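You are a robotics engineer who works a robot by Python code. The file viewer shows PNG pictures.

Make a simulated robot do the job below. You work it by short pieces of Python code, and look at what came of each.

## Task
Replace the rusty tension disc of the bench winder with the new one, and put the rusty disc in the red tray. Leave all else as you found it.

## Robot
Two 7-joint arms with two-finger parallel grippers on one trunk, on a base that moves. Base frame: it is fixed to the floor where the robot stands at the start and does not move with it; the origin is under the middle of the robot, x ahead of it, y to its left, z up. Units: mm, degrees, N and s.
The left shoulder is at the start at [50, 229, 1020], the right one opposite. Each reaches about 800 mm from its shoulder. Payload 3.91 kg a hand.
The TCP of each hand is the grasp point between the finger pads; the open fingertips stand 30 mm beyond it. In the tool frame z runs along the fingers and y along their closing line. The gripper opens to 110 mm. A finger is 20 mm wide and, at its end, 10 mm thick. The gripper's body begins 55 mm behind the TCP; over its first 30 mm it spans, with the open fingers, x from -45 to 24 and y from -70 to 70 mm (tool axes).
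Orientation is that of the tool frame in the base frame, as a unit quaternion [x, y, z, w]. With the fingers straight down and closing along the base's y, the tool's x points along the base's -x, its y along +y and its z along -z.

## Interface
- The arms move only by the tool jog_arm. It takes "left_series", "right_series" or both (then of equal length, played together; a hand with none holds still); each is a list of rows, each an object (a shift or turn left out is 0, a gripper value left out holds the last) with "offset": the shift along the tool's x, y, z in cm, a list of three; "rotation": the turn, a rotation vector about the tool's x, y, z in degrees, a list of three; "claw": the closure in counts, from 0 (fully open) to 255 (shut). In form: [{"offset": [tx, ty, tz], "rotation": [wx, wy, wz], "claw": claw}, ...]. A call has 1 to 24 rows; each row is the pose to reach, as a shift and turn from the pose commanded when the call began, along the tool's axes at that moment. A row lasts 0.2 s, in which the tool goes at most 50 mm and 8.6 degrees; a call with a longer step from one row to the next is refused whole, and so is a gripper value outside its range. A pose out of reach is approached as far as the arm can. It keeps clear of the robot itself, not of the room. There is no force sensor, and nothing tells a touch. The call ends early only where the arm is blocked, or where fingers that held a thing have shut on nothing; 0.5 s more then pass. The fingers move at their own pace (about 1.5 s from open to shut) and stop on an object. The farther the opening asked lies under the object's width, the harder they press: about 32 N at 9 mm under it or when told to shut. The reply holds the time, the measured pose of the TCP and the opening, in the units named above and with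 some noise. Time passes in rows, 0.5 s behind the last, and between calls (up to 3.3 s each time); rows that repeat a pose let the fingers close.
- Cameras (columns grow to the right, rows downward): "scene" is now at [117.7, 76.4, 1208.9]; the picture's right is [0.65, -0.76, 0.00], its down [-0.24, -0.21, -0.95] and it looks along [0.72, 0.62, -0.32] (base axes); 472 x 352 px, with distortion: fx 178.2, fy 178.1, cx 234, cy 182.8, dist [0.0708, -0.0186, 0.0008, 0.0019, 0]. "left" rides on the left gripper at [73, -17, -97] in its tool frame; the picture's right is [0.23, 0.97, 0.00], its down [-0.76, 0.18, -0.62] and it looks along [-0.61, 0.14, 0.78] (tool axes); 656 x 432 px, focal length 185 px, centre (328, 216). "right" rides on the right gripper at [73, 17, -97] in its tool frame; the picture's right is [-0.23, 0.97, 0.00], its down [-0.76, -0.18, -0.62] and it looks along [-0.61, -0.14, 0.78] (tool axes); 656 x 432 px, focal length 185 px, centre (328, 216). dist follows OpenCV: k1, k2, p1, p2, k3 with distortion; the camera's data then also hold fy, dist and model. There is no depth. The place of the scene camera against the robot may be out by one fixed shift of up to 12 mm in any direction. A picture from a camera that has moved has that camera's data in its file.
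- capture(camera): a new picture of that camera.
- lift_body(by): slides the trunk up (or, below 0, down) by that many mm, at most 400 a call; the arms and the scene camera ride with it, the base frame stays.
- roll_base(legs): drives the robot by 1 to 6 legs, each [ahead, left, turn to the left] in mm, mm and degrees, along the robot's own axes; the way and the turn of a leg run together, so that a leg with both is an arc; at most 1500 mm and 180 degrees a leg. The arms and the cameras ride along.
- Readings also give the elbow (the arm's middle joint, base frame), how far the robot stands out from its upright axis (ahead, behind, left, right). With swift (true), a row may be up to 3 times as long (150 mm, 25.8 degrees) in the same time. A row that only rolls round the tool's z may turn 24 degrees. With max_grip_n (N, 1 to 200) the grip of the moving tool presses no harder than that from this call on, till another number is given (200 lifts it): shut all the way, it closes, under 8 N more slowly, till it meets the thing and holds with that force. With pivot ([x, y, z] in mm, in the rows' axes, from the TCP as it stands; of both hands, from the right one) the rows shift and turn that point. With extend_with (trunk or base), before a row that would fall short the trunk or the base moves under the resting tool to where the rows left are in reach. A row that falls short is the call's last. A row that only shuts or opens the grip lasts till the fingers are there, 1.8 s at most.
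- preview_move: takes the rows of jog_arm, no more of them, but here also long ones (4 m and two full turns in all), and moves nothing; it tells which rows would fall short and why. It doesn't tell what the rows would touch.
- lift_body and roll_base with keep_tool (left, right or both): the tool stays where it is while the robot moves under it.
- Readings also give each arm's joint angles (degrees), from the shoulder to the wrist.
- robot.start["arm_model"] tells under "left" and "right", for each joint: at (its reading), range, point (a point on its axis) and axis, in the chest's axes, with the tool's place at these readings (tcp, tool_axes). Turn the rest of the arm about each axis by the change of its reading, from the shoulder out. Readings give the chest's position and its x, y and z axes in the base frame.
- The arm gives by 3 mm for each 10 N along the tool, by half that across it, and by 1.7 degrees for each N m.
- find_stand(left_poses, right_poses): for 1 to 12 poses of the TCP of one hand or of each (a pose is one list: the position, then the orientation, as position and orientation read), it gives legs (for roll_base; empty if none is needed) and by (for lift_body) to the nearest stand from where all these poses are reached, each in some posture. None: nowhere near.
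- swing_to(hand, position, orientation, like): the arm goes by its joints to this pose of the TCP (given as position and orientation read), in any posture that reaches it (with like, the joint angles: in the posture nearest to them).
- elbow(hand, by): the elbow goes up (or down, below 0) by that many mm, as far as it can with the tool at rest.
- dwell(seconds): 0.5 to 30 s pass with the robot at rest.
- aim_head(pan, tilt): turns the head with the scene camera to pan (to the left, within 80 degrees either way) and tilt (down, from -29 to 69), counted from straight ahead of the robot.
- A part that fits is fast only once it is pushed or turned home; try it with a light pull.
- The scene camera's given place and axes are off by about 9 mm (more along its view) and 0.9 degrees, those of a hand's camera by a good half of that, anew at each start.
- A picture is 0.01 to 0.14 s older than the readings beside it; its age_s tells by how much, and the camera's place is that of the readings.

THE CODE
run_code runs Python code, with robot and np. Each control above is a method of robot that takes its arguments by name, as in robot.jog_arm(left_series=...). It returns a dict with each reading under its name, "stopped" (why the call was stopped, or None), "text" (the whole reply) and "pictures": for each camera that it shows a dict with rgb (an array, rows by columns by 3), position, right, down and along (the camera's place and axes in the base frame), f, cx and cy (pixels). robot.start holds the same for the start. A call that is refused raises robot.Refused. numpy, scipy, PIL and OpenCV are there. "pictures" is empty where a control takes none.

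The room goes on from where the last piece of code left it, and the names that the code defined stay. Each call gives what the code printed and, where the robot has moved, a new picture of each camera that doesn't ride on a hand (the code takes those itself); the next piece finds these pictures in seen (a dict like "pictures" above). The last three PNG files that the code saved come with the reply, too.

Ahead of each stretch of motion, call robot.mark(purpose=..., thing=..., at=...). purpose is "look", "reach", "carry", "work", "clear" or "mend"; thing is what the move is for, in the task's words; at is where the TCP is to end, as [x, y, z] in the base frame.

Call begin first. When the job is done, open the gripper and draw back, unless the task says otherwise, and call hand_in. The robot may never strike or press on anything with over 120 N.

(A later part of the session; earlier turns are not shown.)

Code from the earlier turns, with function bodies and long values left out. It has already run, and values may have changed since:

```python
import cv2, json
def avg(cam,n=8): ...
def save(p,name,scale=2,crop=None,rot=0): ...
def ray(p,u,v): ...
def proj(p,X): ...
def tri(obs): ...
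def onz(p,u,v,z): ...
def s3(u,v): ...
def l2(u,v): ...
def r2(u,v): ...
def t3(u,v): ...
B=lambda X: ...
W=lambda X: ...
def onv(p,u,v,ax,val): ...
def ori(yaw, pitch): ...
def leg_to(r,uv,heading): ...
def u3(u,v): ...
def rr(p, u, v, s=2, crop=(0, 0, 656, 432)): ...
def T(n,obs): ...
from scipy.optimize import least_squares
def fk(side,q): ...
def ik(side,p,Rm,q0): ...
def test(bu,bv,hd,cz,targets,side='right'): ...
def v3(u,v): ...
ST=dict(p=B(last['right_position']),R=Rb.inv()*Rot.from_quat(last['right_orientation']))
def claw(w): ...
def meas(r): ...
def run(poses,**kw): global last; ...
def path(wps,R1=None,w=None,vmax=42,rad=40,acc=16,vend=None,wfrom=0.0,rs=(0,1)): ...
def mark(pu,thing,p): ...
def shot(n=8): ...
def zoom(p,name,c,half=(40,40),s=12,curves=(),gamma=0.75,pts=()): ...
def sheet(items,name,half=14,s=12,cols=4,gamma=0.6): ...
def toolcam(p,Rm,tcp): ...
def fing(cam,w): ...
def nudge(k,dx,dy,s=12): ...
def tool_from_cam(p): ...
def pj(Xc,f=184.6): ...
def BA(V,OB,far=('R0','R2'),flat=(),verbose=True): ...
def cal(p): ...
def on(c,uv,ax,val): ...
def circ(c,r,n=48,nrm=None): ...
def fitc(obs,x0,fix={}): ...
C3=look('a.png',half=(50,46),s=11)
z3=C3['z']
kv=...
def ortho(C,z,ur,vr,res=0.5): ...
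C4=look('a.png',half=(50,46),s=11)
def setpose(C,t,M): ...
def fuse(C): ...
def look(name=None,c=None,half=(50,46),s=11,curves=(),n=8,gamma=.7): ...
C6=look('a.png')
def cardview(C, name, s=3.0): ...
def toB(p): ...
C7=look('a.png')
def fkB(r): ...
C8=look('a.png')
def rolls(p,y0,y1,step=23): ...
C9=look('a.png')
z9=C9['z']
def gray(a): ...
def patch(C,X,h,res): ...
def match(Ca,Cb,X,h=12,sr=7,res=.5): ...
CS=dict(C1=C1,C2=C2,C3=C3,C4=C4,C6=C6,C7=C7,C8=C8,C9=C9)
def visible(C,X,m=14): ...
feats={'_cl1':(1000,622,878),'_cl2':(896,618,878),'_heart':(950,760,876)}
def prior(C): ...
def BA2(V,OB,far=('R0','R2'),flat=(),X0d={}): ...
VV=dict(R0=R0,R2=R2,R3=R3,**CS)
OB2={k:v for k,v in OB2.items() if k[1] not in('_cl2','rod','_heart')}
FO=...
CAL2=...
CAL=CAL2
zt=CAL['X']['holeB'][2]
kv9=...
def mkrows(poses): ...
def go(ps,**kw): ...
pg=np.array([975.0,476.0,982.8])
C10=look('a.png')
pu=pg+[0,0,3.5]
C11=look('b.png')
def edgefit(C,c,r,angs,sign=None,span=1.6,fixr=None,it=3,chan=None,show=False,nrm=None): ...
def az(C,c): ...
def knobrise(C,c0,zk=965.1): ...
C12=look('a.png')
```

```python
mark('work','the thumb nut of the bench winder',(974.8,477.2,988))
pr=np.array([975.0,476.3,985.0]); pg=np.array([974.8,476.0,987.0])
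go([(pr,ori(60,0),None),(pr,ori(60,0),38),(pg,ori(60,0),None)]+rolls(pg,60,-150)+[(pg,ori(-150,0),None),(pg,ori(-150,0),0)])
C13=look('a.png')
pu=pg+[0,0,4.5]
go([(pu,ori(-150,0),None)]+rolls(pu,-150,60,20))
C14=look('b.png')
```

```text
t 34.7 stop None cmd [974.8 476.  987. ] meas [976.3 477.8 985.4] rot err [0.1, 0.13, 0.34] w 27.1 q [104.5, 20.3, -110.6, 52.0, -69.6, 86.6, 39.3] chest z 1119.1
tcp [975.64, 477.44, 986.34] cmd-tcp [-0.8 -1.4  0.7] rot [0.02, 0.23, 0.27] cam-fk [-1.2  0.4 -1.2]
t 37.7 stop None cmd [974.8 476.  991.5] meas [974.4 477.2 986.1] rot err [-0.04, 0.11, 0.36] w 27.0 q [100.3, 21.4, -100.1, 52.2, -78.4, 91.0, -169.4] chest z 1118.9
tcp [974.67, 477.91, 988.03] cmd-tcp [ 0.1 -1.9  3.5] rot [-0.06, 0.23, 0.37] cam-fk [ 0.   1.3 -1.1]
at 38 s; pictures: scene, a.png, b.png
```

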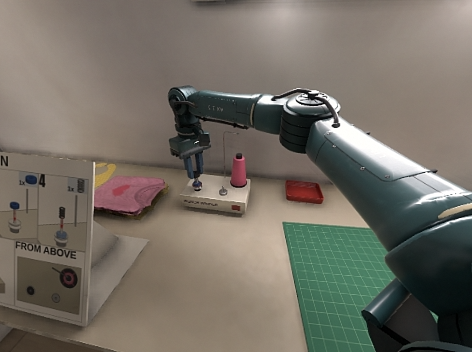

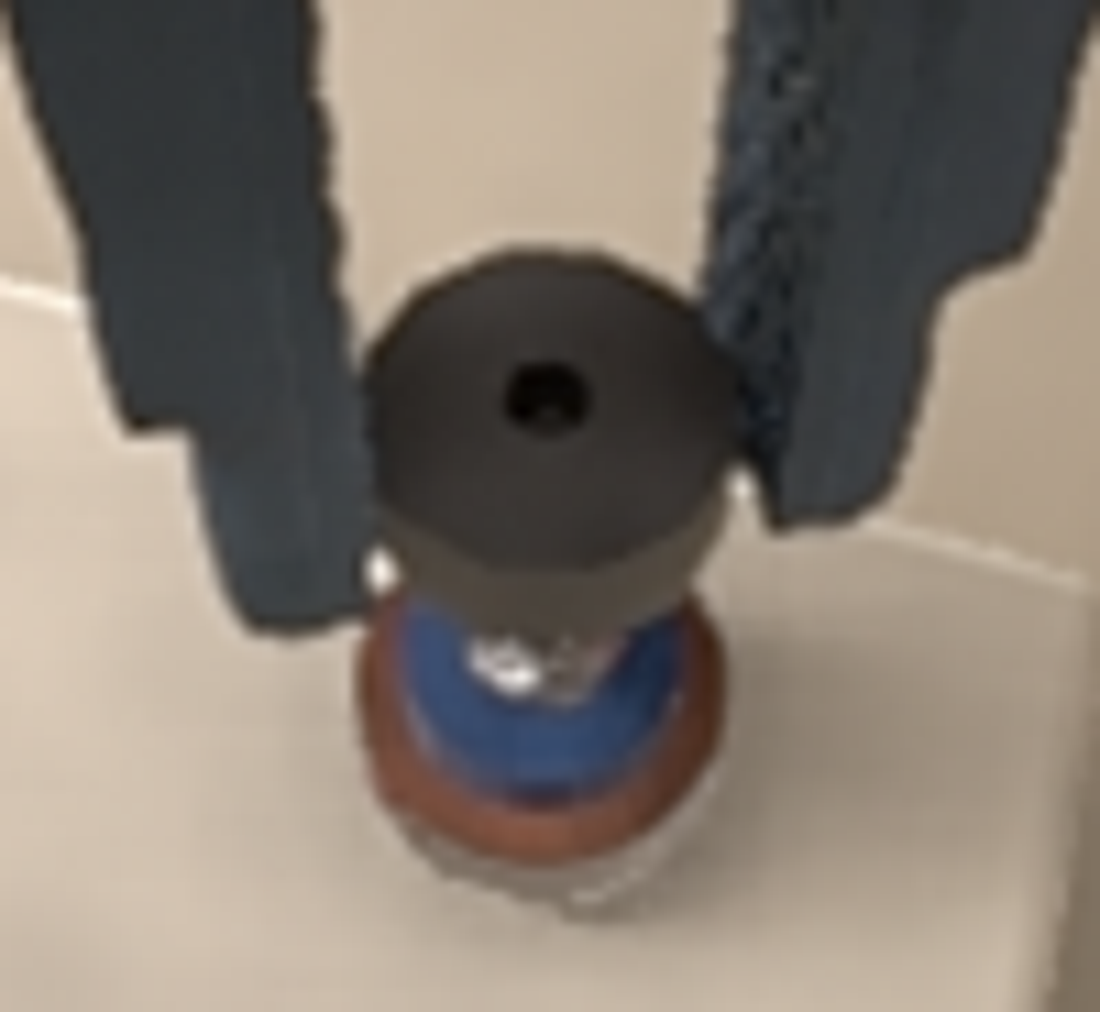

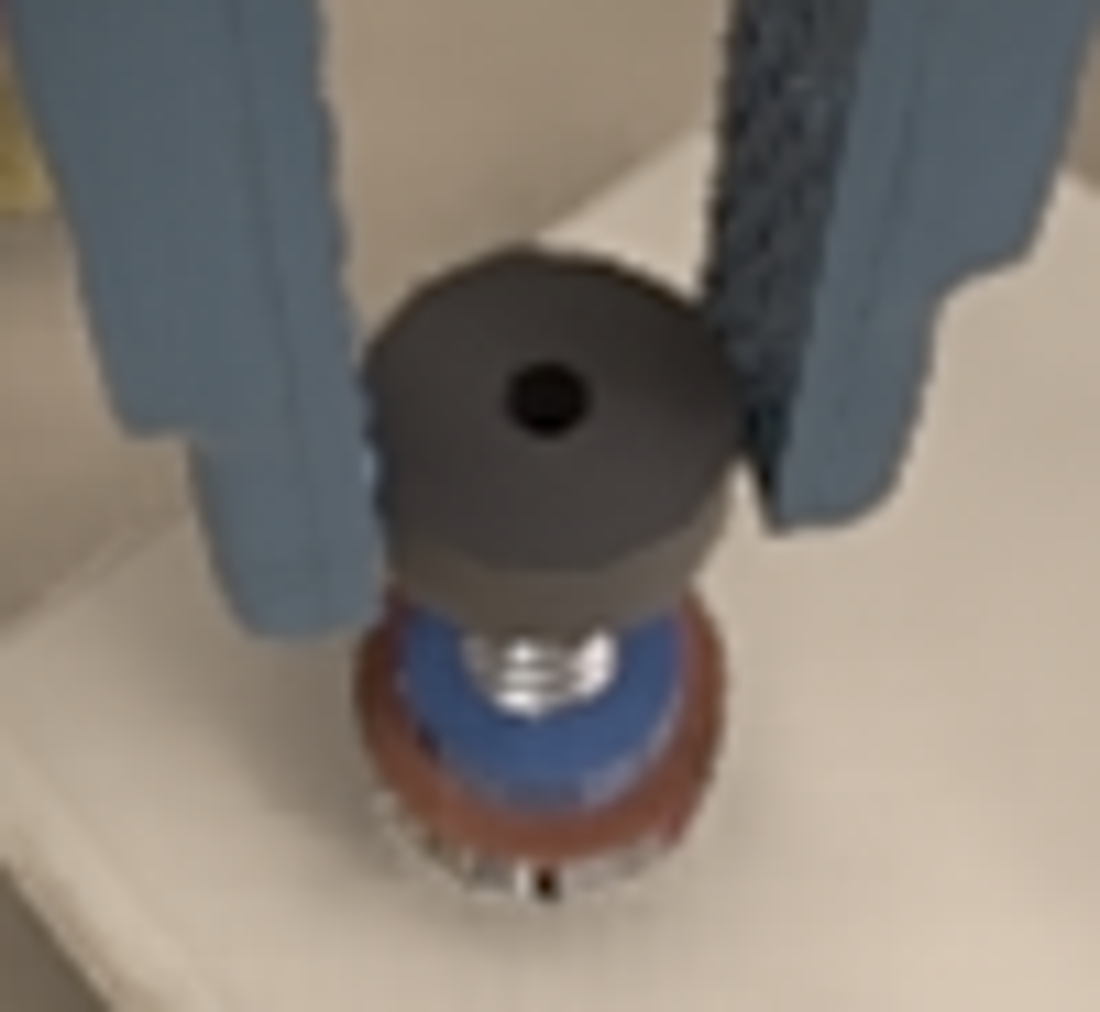

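```python
for C,uv in [(C12,(546,373)),(C13,(547,397)),(C14,(548,398))]:
    C['hole']=C['z'](*uv); c0=on(C,C['hole'],2,967)[:2]; print(np.round(fkB(C['r'])[0],2).tolist(),C['r']['chest position'],C['r']['trunk travel left (down, up)'],knobrise(C,c0,967))
def unscrew(zr,zg,up=4.5):
    pr=np.array([974.9,476.2,zr]); pg=np.array([974.6,476.0,zg])
    go([(pr,ori(60,0),None),(pr,ori(60,0),38),(pg,ori(60,0),None)]+rolls(pg,60,-150)+[(pg,ori(-150,0),None),(pg,ori(-150,0),0)])
    Ca=look('a.png'); pu=pg+[0,0,up]
    go([(pu,ori(-150,0),None)]+rolls(pu,-150,60,20))
    Cb=look('b.png')
    for C in (Ca,Cb): print(np.round(fkB(C['r'])[0],2).tolist())
    return Ca,Cb
C15,C16=unscrew(987.8,988.5)
```

```text
[974.81, 477.17, 984.59] [305.3, 328.1, 1120.0] [-340.0, 163.0] ([974.73, 477.41, 921.7, 16.37, 0.25], [974.48, 477.7, 967.0, 13.4, 0.11], 967.04)
[976.62, 477.14, 986.33] [304.2, 327.3, 1119.1] [-340.0, 163.0] ([976.32, 477.38, 921.7, 16.35, 0.19], [976.52, 477.68, 967.0, 13.4, 0.11], 966.59)
[975.35, 477.43, 988.09] [305.2, 328.0, 1118.9] [-340.0, 163.0] ([974.36, 477.94, 921.7, 16.56, 0.22], [974.58, 478.2, 967.0, 13.4, 0.1], 967.52)
t 41.8 stop None cmd [974.6 476.  988.5] meas [974.  476.  988.1] rot err [0.01, -0.11, 0.08] w 27.1 q [105.0, 20.5, -111.3, 52.8, -69.1, 86.1, 39.8] chest z 1121.7
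tcp [974.37, 476.81, 987.61] cmd-tcp [ 0.2 -0.8  0.9] rot [0.14, 0.08, 0.09] cam-fk [-0.9 -0.2  0.1]
t 44.8 stop None cmd [974.6 476.  993. ] meas [974.2 476.5 988.6] rot err [0.04, -0.11, 0.2] w 27.0 q [99.8, 21.9, -98.6, 53.1, -79.9, 91.4, -168.6] chest z 1120.6
tcp [974.32, 477.14, 989.08] cmd-tcp [ 0.3 -1.1  3.9] rot [0.09, -0.11, 0.21] cam-fk [ 0.4  1.1 -0.3]
[975.38, 476.83, 986.97]
[974.86, 476.71, 988.71]
at 45 s; pictures: scene, a.png, b.png
```

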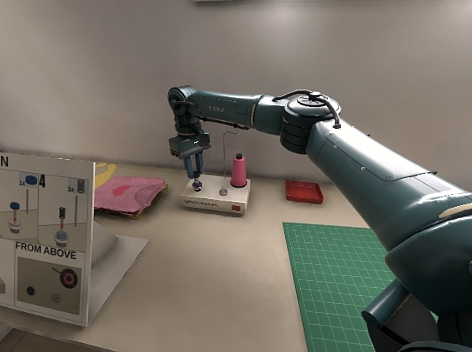

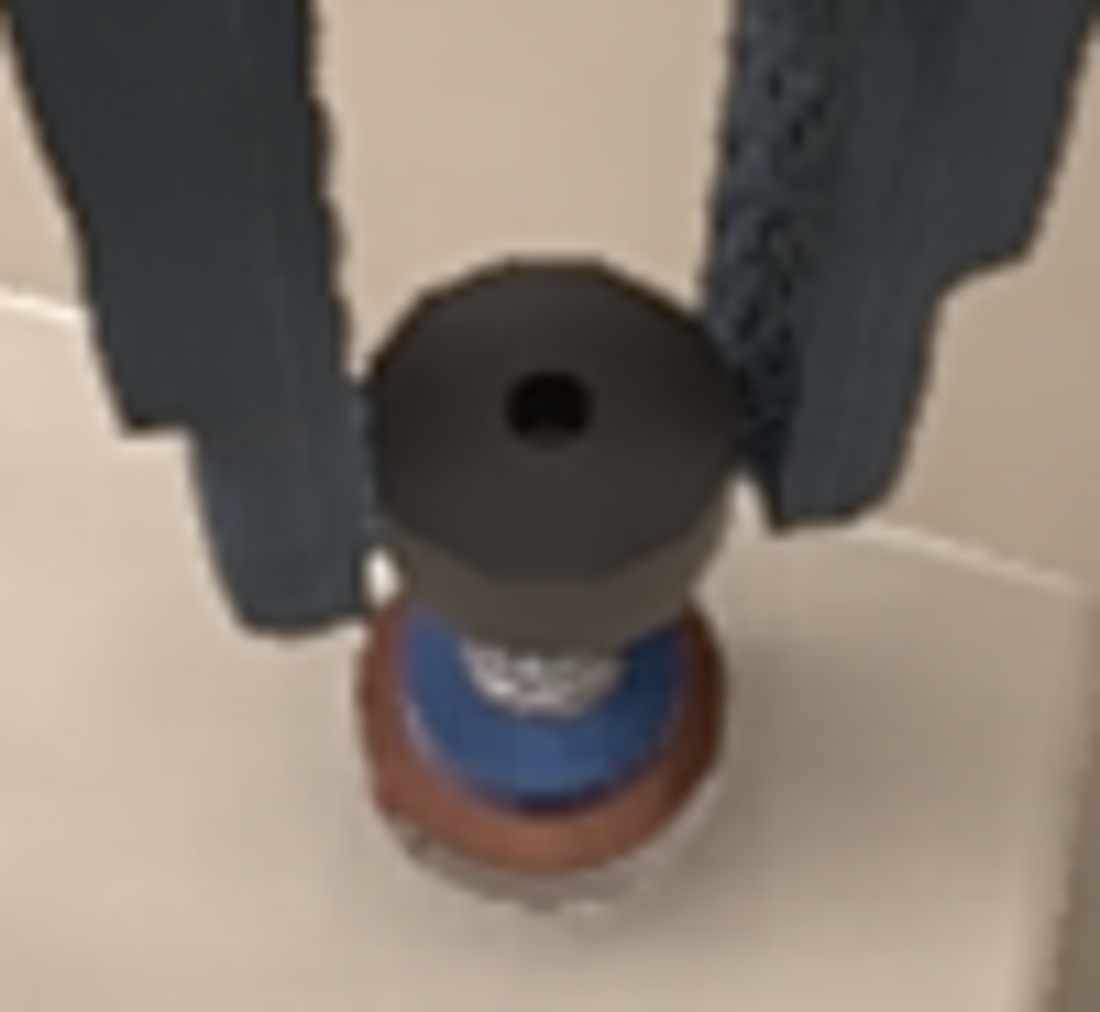

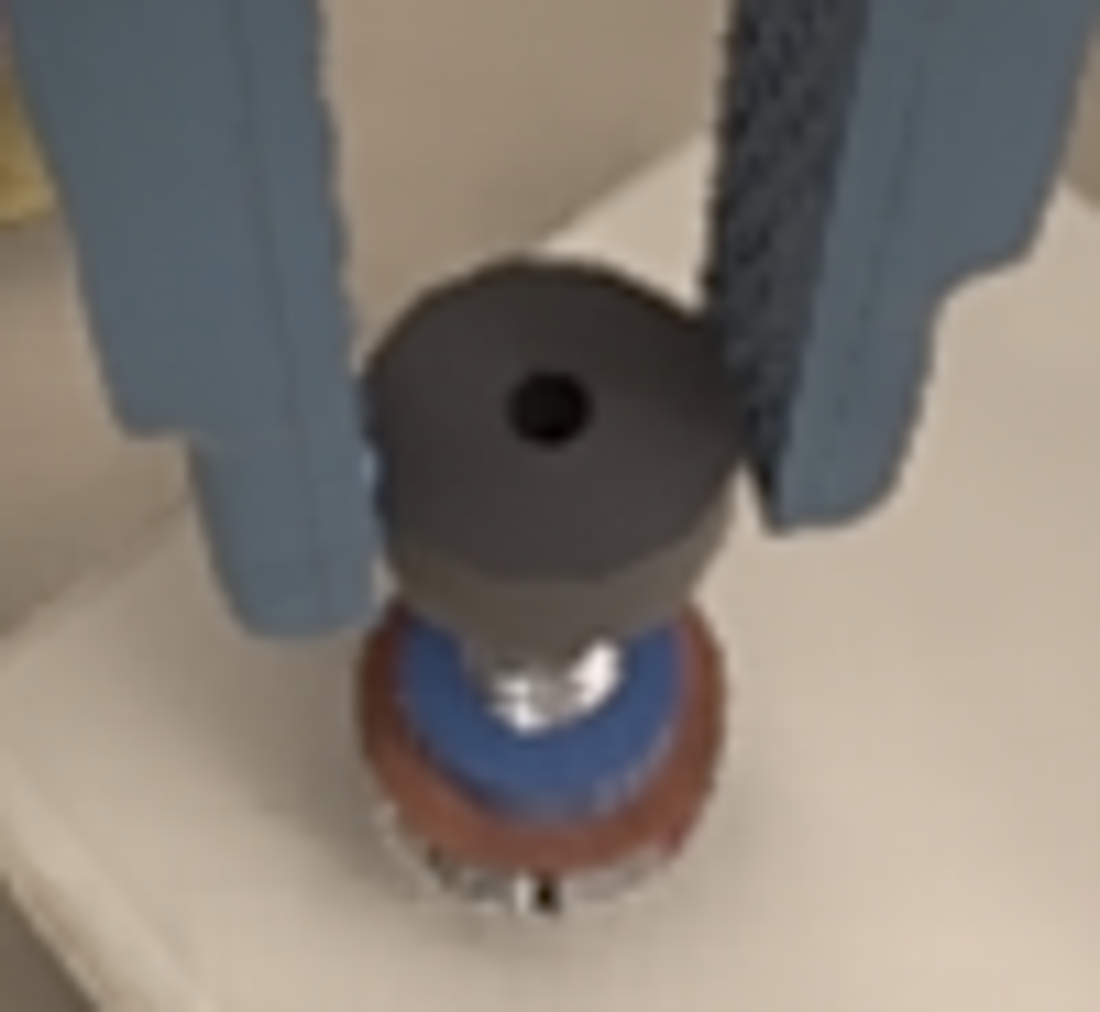

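```python
def findhole(C,rad=9):
    g=cv2.GaussianBlur(np.asarray(C['rgb'],'f4').mean(2),(0,0),1.6); g2=cv2.GaussianBlur(np.minimum(np.asarray(C['rgb'],'f4').mean(2),45),(0,0),4)
    u0,v0=np.round(C14['hole'][1:]).astype(int); m=(g-g2)[v0-rad:v0+rad+1,u0-rad:u0+rad+1]; i,j=np.unravel_index(m.argmin(),m.shape)
    return (C,u0-rad+j,v0-rad+i)
def rise(C,z):
    C['hole']=findhole(C); return knobrise(C,on(C,C['hole'],2,z)[:2],z)
print(rise(C15,967.5),rise(C16,968.5))
def unscrew(zr,zg,up=4.5,y0=-180):
    pr=np.array([974.9,476.2,zr]); pg=np.array([974.7,476.1,zg])
    go([(pr,ori(60,0),None),(pr,ori(60,0),38),(pg,ori(60,0),None)]+rolls(pg,60,y0)+[(pg,ori(y0,0),None),(pg,ori(y0,0),0)])
    Ca=look('a.png'); pu=pg+[0,0,up]
    go([(pu,ori(y0,0),None)]+rolls(pu,y0,60,22))
    Cb=look('b.png')
    for C in (Ca,Cb): print(np.round(fkB(C['r'])[0],2).tolist(),rise(C,C['tcp'][2]-20.5))
    return Ca,Cb
C17,C18=unscrew(989,989.3)
```

```text
([975.9, 477.0, 921.7, 16.36, 0.39], [975.66, 477.13, 967.5, 13.4, 0.1], 967.8) ([972.55, 475.43, 921.7, 16.32, 0.54], [973.54, 476.55, 968.5, 13.4, 0.1], 970.76)
t 49.2 stop None cmd [974.7 476.1 989.3] meas [974.9 476.7 989.9] rot err [-0.21, 0.15, -0.08] w 27.0 q [105.9, 19.8, -113.4, 52.1, -67.1, 85.8, 69.3] chest z 1120.7
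tcp [974.65, 477.23, 989.85] cmd-tcp [ 0.1 -1.1 -0.6] rot [-0.12, 0.17, -0.04] cam-fk [-0.8 -0.1  1.9]
t 52.2 stop None cmd [974.7 476.1 993.8] meas [975.3 476.1 990.2] rot err [-0.23, 0.28, 0.11] w 27.0 q [99.6, 21.3, -97.9, 51.8, -80.1, 92.3, -169.2] chest z 1120.3
tcp [974.74, 477.77, 990.96] cmd-tcp [-0.  -1.7  2.8] rot [-0.19, 0.26, 0.18] cam-fk [ 0.2  0.4 -0.9]
[975.55, 477.18, 988.69] ([974.03, 476.93, 921.7, 16.53, 0.13], [975.35, 476.68, 969.35, 13.4, 0.11], 967.32)
[975.28, 477.69, 990.81] ([974.44, 477.68, 921.7, 16.53, 0.41], [973.65, 477.31, 970.46, 13.4, 0.1], 969.2)
at 52 s; pictures: scene, a.png, b.png
```

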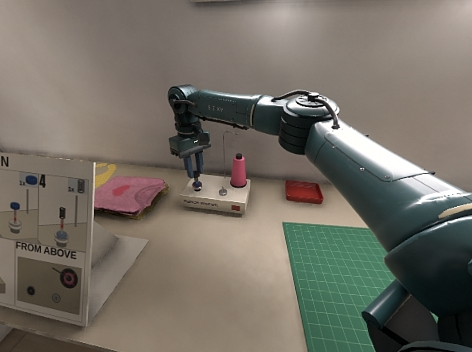

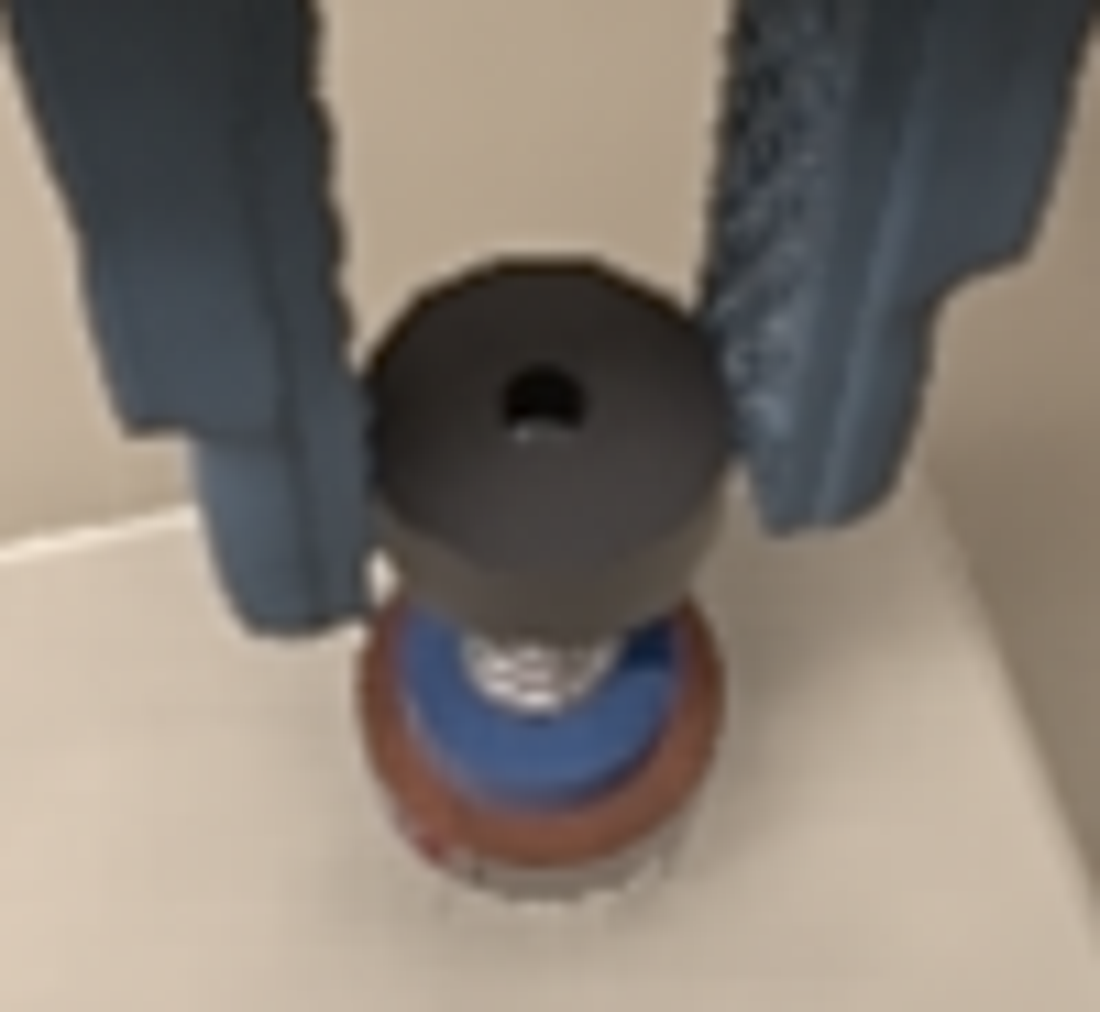

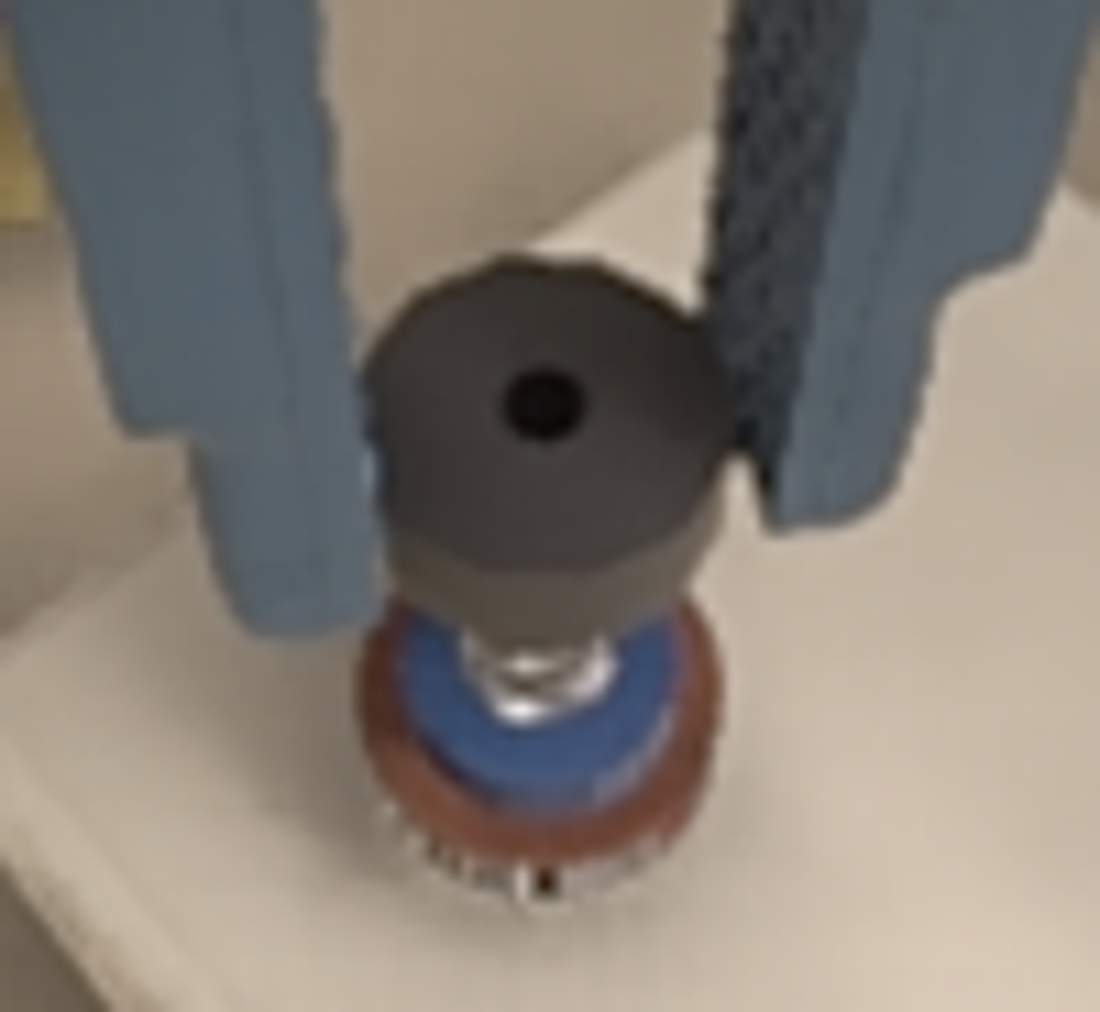

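```python
C18b=look(n=24)
its=[]
for k,C in dict(C4=C4,C8=C8,C10=C10,C11=C11,C12=C12,C13=C13,C14=C14,C15=C15,C16=C16,C17=C17,C18=C18b).items():
    h=C.get('hole') or findhole(C); D=dict(rgb=np.clip(np.asarray(C['rgb'])*4,0,255)); its.append((k,D,h[1],h[2]))
sheet(its,'a.png',half=7,s=22,cols=4,gamma=.7)
def felt(C,c0): return edgefit(C,np.r_[c0,921.7],16.4,az(C,np.r_[c0,0])+np.r_[np.arange(-110,-60,3),np.arange(62,111,3)],chan=[0,1,0],span=1.8)
for k,C in dict(C4=C4,C8=C8,C10=C10,C11=C11,C12=C12,C13=C13,C14=C14,C15=C15,C16=C16,C17=C17,C18=C18b).items():
    c0=np.array([974.8,477.2]) if k!='C4' else np.array([975.9,474.6])
    d=edgefit(C,np.r_[c0,921.7],16.4,az(C,np.r_[c0,0])+np.arange(-108,109,3),chan=[-1,1.3,0],span=2.0)
    print(k,'cmd',C['cmd'][2],'fk',round(fkB(C['r'])[0][2],2),'cam',round(tool_from_cam(C['raw'])[0][2],1),'read',round(meas(C['r'])[0][2],1),'chest',C['r']['chest position'][2],d.tolist())
```

```text
tcp [974.74, 477.77, 990.96] cmd-tcp [-0.  -1.7  2.8] rot [-0.19, 0.26, 0.18] cam-fk [ 0.2  0.4 -0.9]
C4 cmd 982.7 fk 981.7 cam 982.8 read 983.4 chest 1119.8 [975.78, 474.61, 921.7, 16.27, 0.1]
C8 cmd 987.8 fk 984.34 cam 983.4 read 984.3 chest 1120.2 [974.55, 477.17, 921.7, 16.46, 0.1]
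C10 cmd 982.8 fk 983.14 cam 983.0 read 983.3 chest 1120.4 [975.39, 476.62, 921.7, 16.26, 0.1]
C11 cmd 986.3 fk 983.53 cam 985.5 read 984.4 chest 1120.9 [974.15, 477.56, 921.7, 16.31, 0.19]
C12 cmd 989.3 fk 984.59 cam 983.8 read 984.5 chest 1120.0 [974.76, 477.45, 921.7, 16.31, 0.19]
C13 cmd 987.0 fk 986.33 cam 985.1 read 985.4 chest 1119.1 [976.06, 477.39, 921.7, 16.35, 0.11]
C14 cmd 991.5 fk 988.09 cam 987.0 read 986.1 chest 1118.9 [974.43, 477.94, 921.7, 16.49, 0.11]
C15 cmd 988.5 fk 986.97 cam 987.1 read 988.1 chest 1121.7 [975.18, 477.0, 921.7, 16.38, 0.1]
C16 cmd 993.0 fk 988.71 cam 988.4 read 988.6 chest 1120.6 [973.98, 476.8, 921.7, 16.52, 0.2]
C17 cmd 989.3 fk 988.69 cam 990.6 read 989.9 chest 1120.7 [973.89, 476.97, 921.7, 16.48, 0.1]
C18 cmd 993.8 fk 990.81 cam 989.9 read 990.2 chest 1120.3 [974.97, 478.36, 921.7, 16.55, 0.1]
at 52 s; pictures: a.png
```

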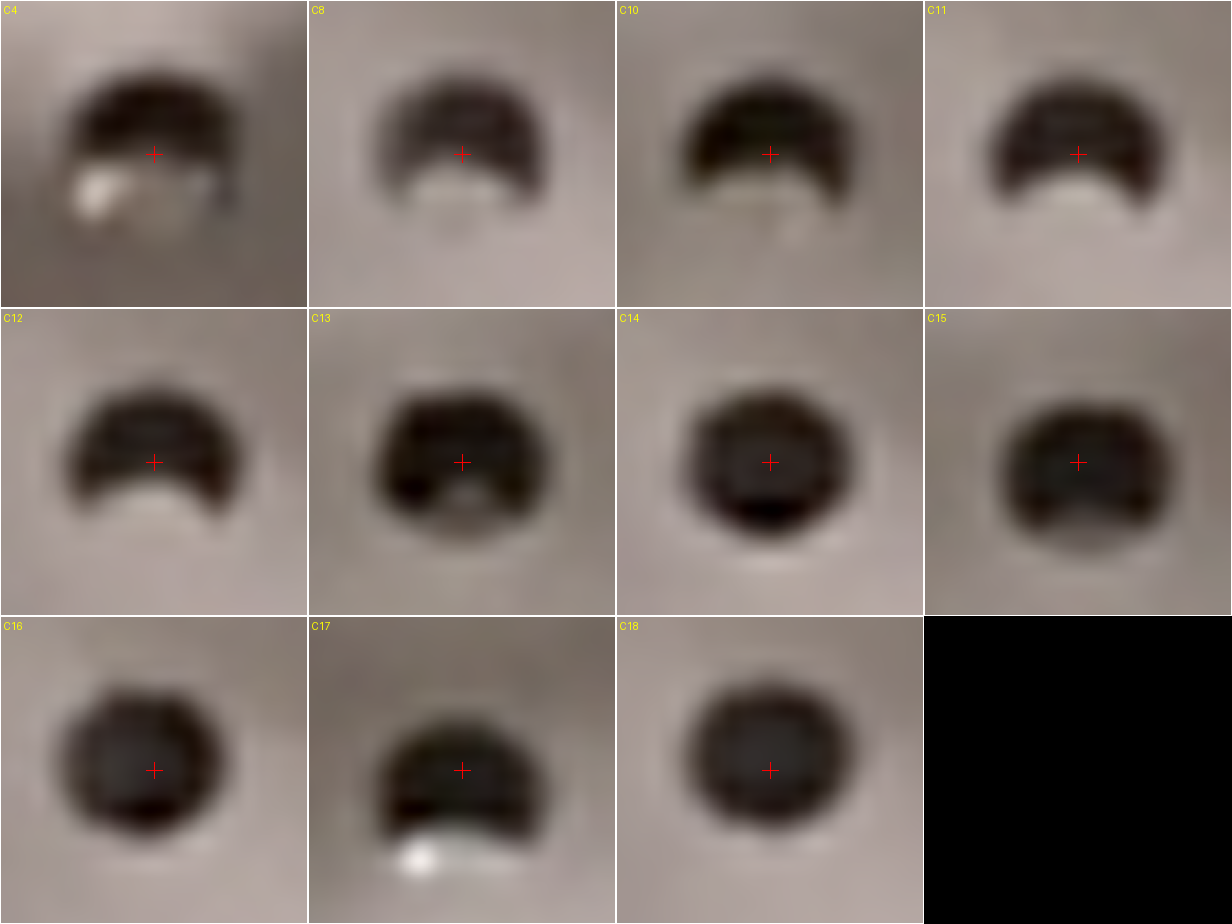

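```python
TURN=930
def unscrew(zr,zg,up=5,y0=-180):
    global TURN
    pr=np.array([974.9,476.2,zr]); pg=np.array([974.7,476.1,zg])
    go([(pr,ori(60,0),None),(pr,ori(60,0),38),(pg,ori(60,0),None)]+rolls(pg,60,y0)+[(pg,ori(y0,0),None),(pg,ori(y0,0),0)])
    Ca=look('a.png'); pu=pg+[0,0,up]
    go([(pu,ori(y0,0),None)]+rolls(pu,y0,60,22)); TURN+=60-y0
    Cb=look('b.png')
    for C in (Ca,Cb): print(TURN,np.round(fkB(C['r'])[0],2).tolist(),'cam',round(tool_from_cam(C['raw'])[0][2],1))
    return Ca,Cb
C19,C20=unscrew(990.3,989.5)
```

```text
t 56.8 stop None cmd [974.7 476.1 989.5] meas [974.1 478.  990.2] rot err [-0.11, 0.02, -0.08] w 27.0 q [105.5, 20.0, -112.2, 52.3, -68.3, 86.2, 69.5] chest z 1119.9
tcp [974.67, 477.81, 990.18] cmd-tcp [ 0.  -1.7 -0.7] rot [-0.08, 0.03, 0.12] cam-fk [0.3 0.5 1.5]
t 59.8 stop None cmd [974.7 476.1 994.5] meas [974.1 477.2 990.1] rot err [0.11, 0.04, 0.36] w 27.0 q [99.3, 21.9, -97.3, 53.0, -80.8, 92.1, -168.6] chest z 1119.7
tcp [974.01, 477.35, 990.16] cmd-tcp [ 0.7 -1.2  4.3] rot [0.03, 0.04, 0.24] cam-fk [1.2 1.2 0.5]
1170 [975.31, 477.46, 989.14] cam 990.7
1170 [974.26, 476.84, 989.46] cam 990.0
at 60 s; pictures: scene, a.png, b.png
```

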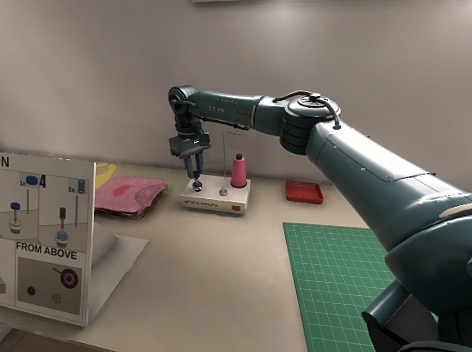

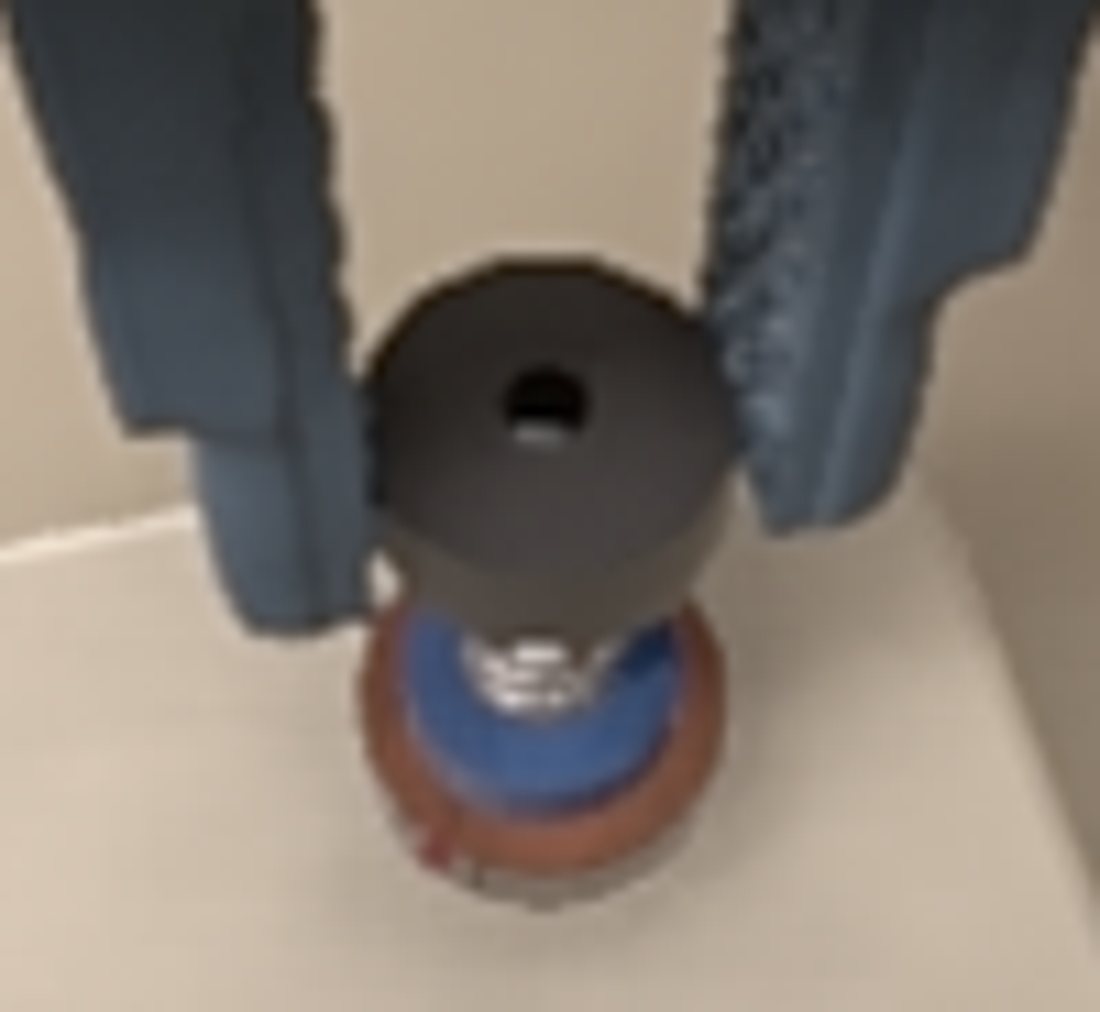

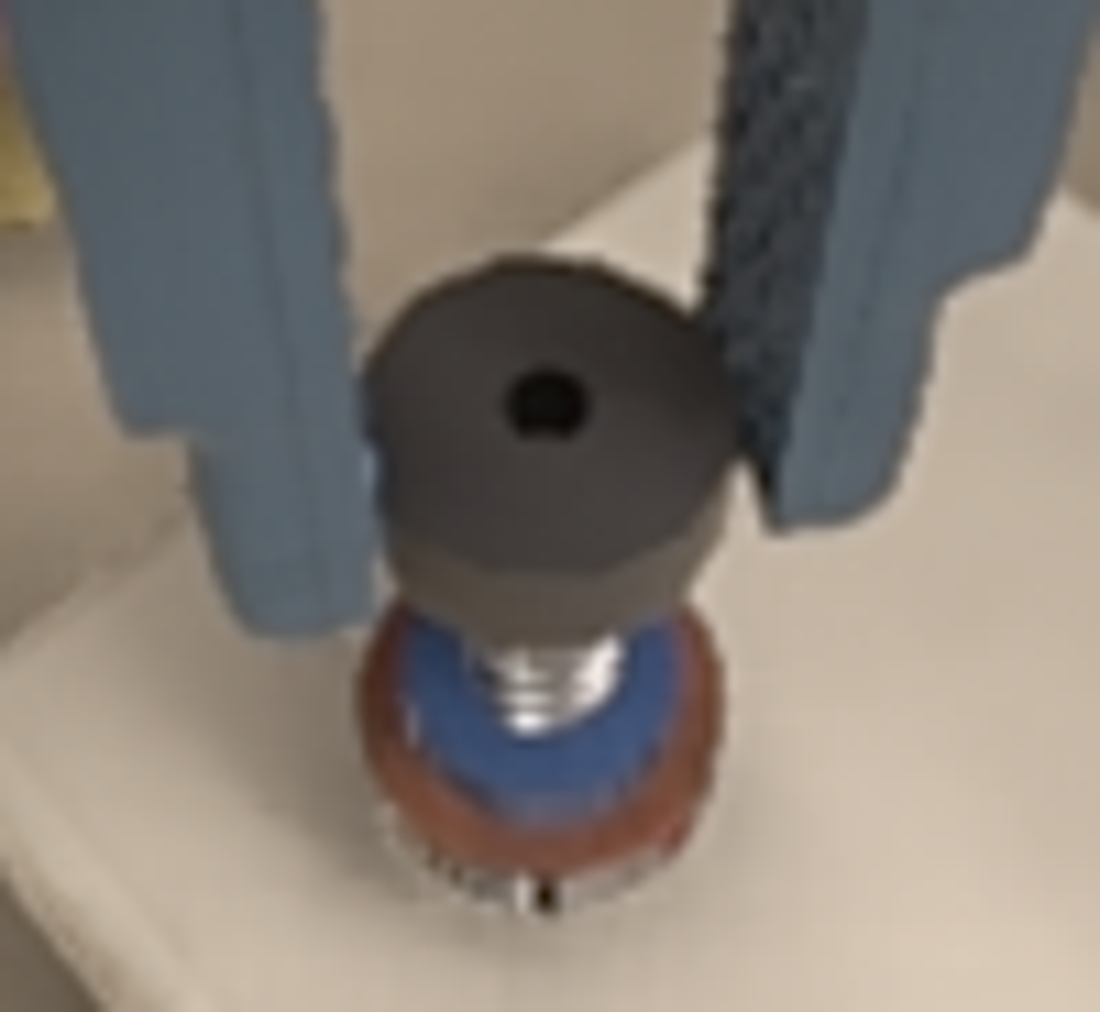

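```python
C20b=look(n=24)
its=[]
ALL=dict(C4=C4,C8=C8,C10=C10,C11=C11,C12=C12,C13=C13,C14=C14,C15=C15,C16=C16,C17=C17,C18=C18b,C19=C19,C20=C20b)
for k,C in list(ALL.items())[1:]:
    h=findhole(C); D=dict(rgb=np.clip(np.asarray(C['rgb'])*4,0,255)); its.append((k,D,h[1],h[2]))
sheet(its,'a.png',half=7,s=22,cols=4,gamma=.7)
for k,C in ALL.items():
    c0=np.array([974.8,477.2]) if k!='C4' else np.array([975.9,474.6]); a0=az(C,np.r_[c0,0])
    d=edgefit(C,np.r_[c0,921.7],16.4,a0+np.arange(-108,109,3),chan=[-1,1.3,0],span=2.0,fixr=16.35)
    zk=967; kk=edgefit(C,on(C,findhole(C),2,zk),13.4,a0+np.arange(125,236,3),chan=[0,1,0],span=2.2,fixr=13.4)
    o=C['position']; ray_=kk[:3]-o; e=np.r_[d[:2]-o[:2],0]; L=np.linalg.norm(e); e/=L
    far=kk[:3]+13.4*e-o
    print(k,'top z',round(float((o+far*(L+13.4)/(far@e))[2]),2))
```

```text
tcp [974.01, 477.35, 990.16] cmd-tcp [ 0.7 -1.2  4.3] rot [0.03, 0.04, 0.24] cam-fk [1.2 1.2 0.5]
C4 top z 965.2
C8 top z 965.65
C10 top z 965.63
C11 top z 966.81
C12 top z 966.93
C13 top z 966.34
C14 top z 967.58
C15 top z 966.9
C16 top z 968.14
C17 top z 967.71
C18 top z 968.64
C19 top z 968.72
C20 top z 969.13
at 60 s; pictures: a.png
```

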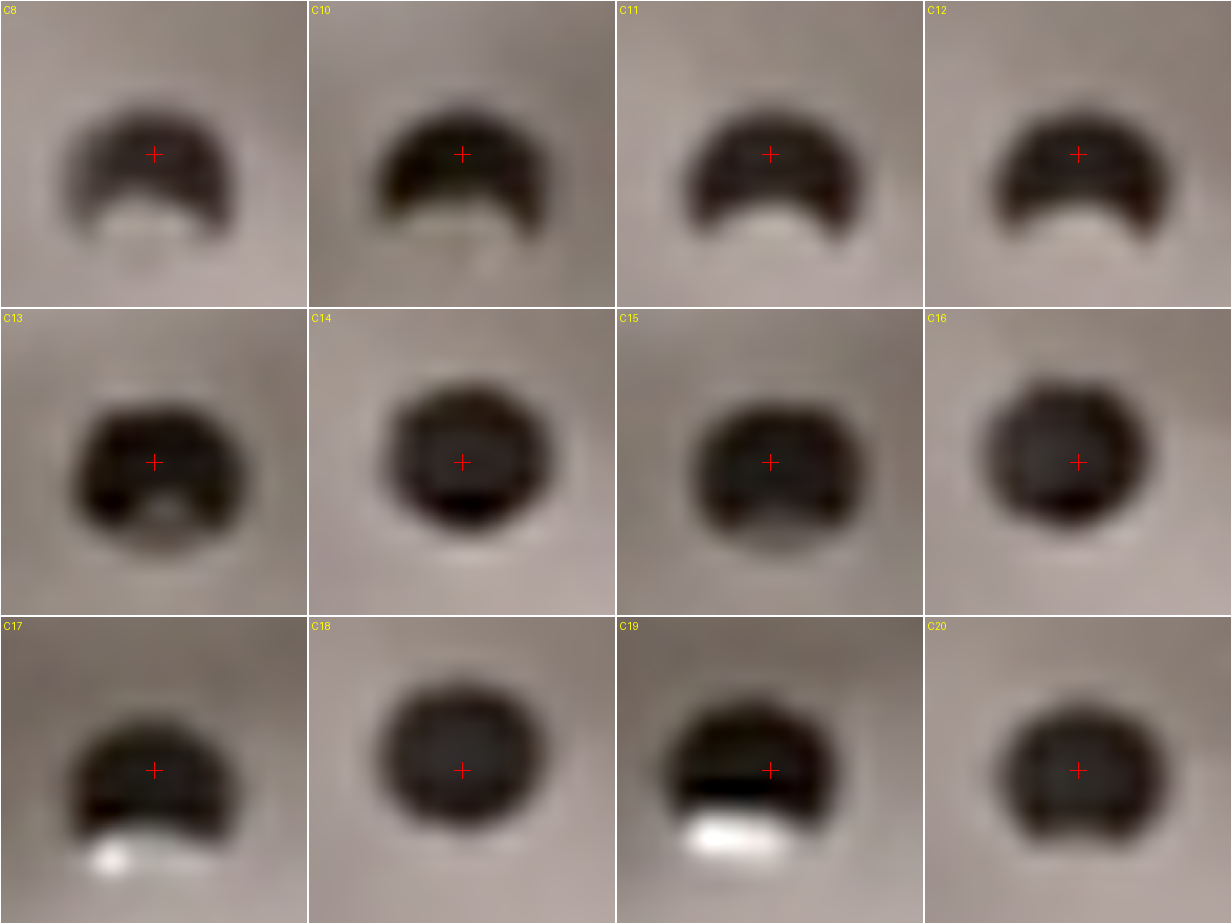

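```python
def topz(C,c0=(974.8,477.2),zk=968):
    c0=np.array(c0); a0=az(C,np.r_[c0,0])
    d=edgefit(C,np.r_[c0,921.7],16.4,a0+np.arange(-108,109,3),chan=[-1,1.3,0],span=2.0,fixr=16.35)
    kk=edgefit(C,on(C,findhole(C),2,zk),13.4,a0+np.arange(125,236,3),chan=[0,1,0],span=2.2,fixr=13.4)
    o=C['position']; e=np.r_[d[:2]-o[:2],0]; L=np.linalg.norm(e); e/=L; far=kk[:3]+13.4*e-o
    return round(float((o+far*(L+13.4)/(far@e))[2]),2)
C21,C22=unscrew(990.3,990.0)
print(topz(C21),topz(C22))
```

```text
t 64.2 stop None cmd [974.7 476.1 990. ] meas [973.7 477.6 989.7] rot err [0.11, -0.02, 0.14] w 27.0 q [105.8, 20.5, -112.2, 53.3, -68.3, 85.8, 70.0] chest z 1120.3
tcp [972.95, 477.05, 990.35] cmd-tcp [ 1.8 -1.  -0.4] rot [0.19, -0.09, 0.07] cam-fk [-2.3  0.  -0.9]
t 67.2 stop None cmd [974.7 476.1 995. ] meas [974.9 476.1 991.2] rot err [0.17, 0.19, 0.36] w 27.0 q [100.3, 21.9, -98.9, 53.0, -79.2, 91.6, -168.9] chest z 1118.8
tcp [974.21, 476.85, 992.65] cmd-tcp [ 0.5 -0.7  2.3] rot [0.16, 0.15, 0.36] cam-fk [ 1.4  1.  -0.4]
1410 [974.29, 476.85, 990.21] cam 989.3
1410 [974.34, 476.44, 992.41] cam 992.0
968.93 970.66
at 67 s; pictures: scene, a.png, b.png
```

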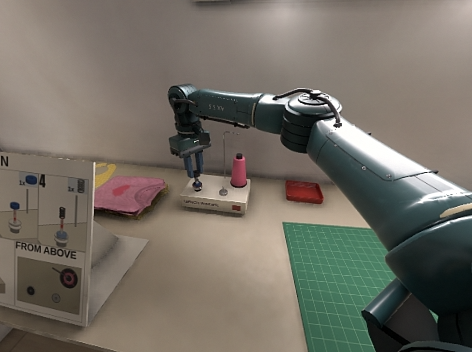

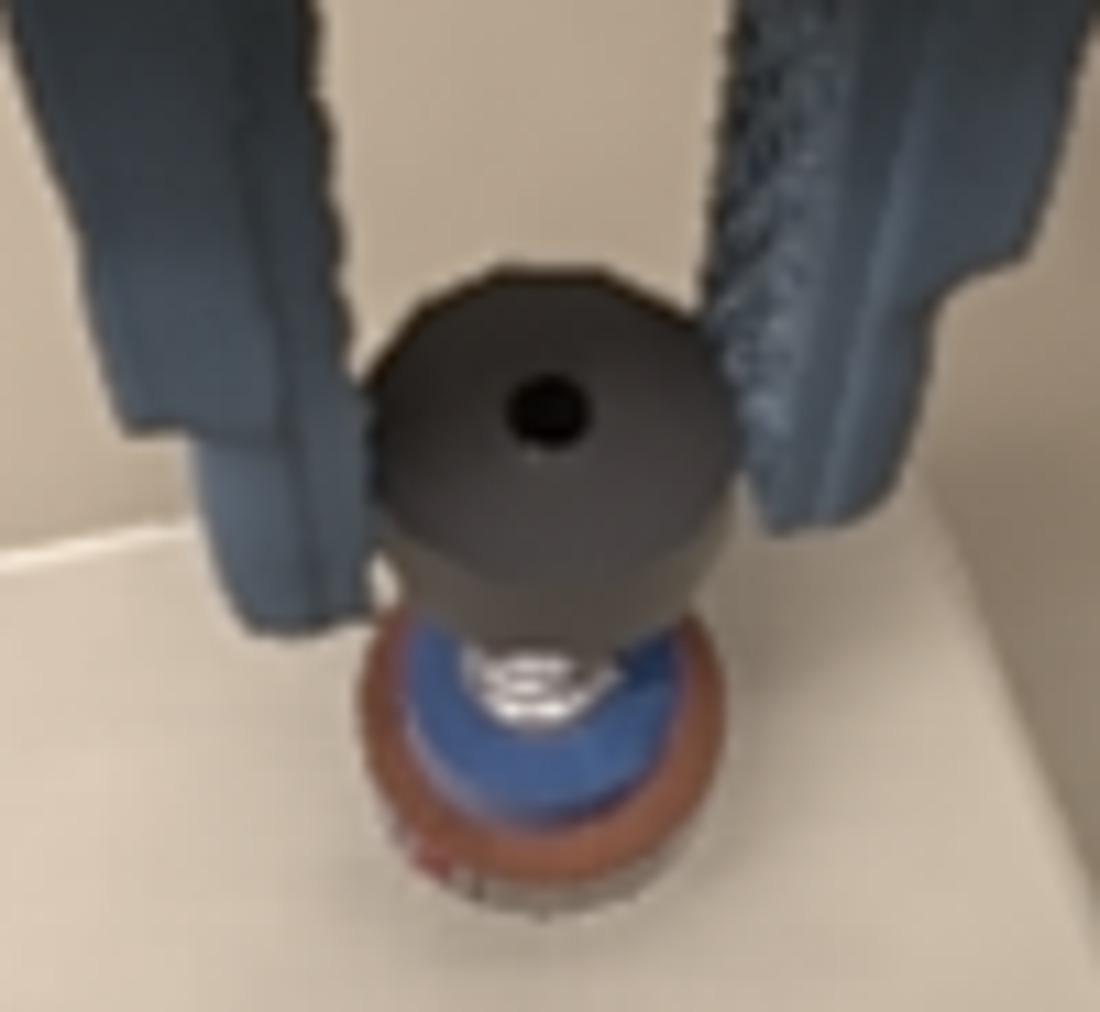

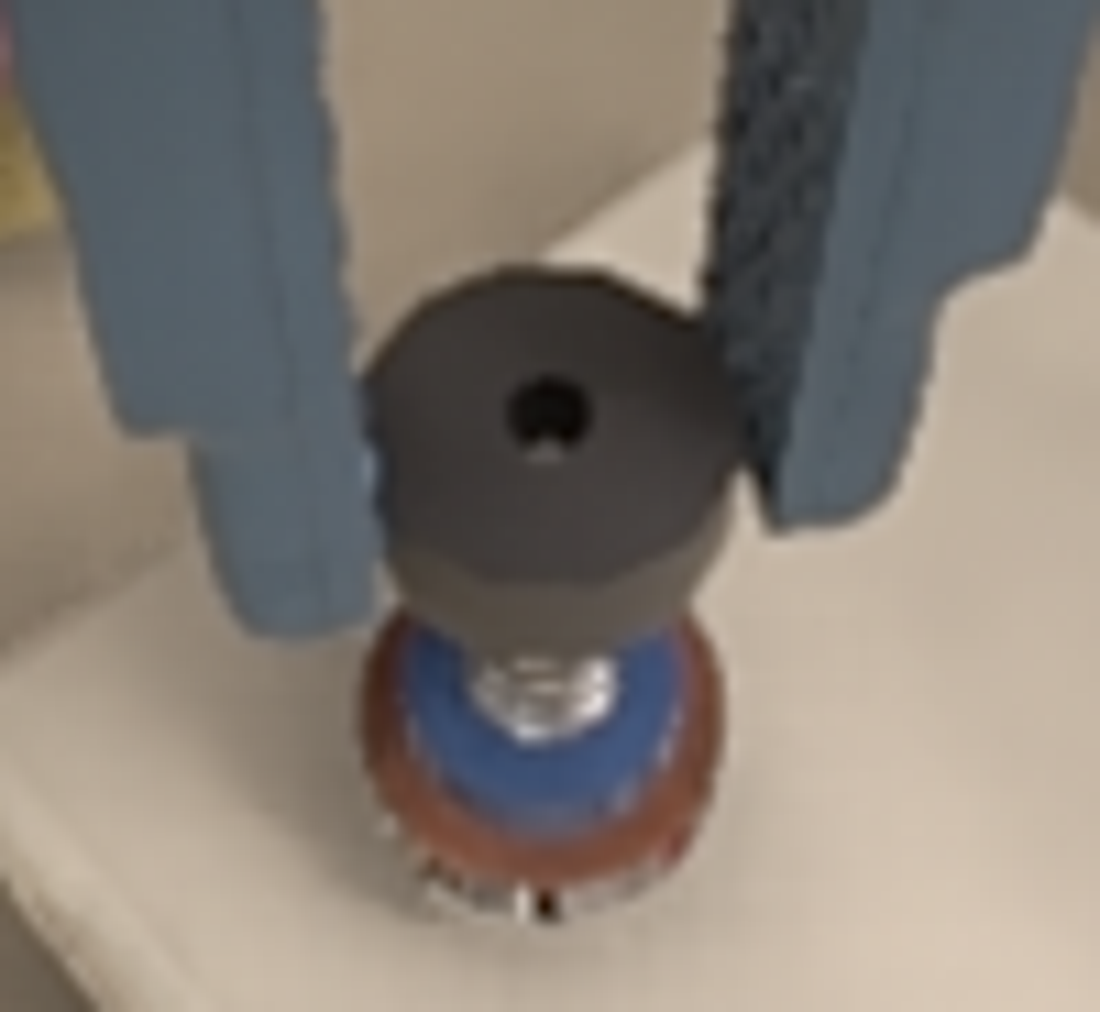

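```python
go([(ST['p']+[0,0,3],ori(60,0),None)])
C23=look('a.png'); print(topz(C23))
```

```text
t 67.8 stop None cmd [974.7 476.1 998. ] meas [975.9 476.9 992.2] rot err [0.09, 0.4, 0.2] w 27.0 q [100.3, 21.7, -98.8, 52.5, -79.1, 91.9, -169.1] chest z 1118.7
tcp [974.31, 476.96, 993.41] cmd-tcp [ 0.4 -0.9  4.6] rot [0.09, 0.29, 0.29] cam-fk [ 0.5  0.9 -0.8]
971.05
at 68 s; pictures: scene, a.png
```

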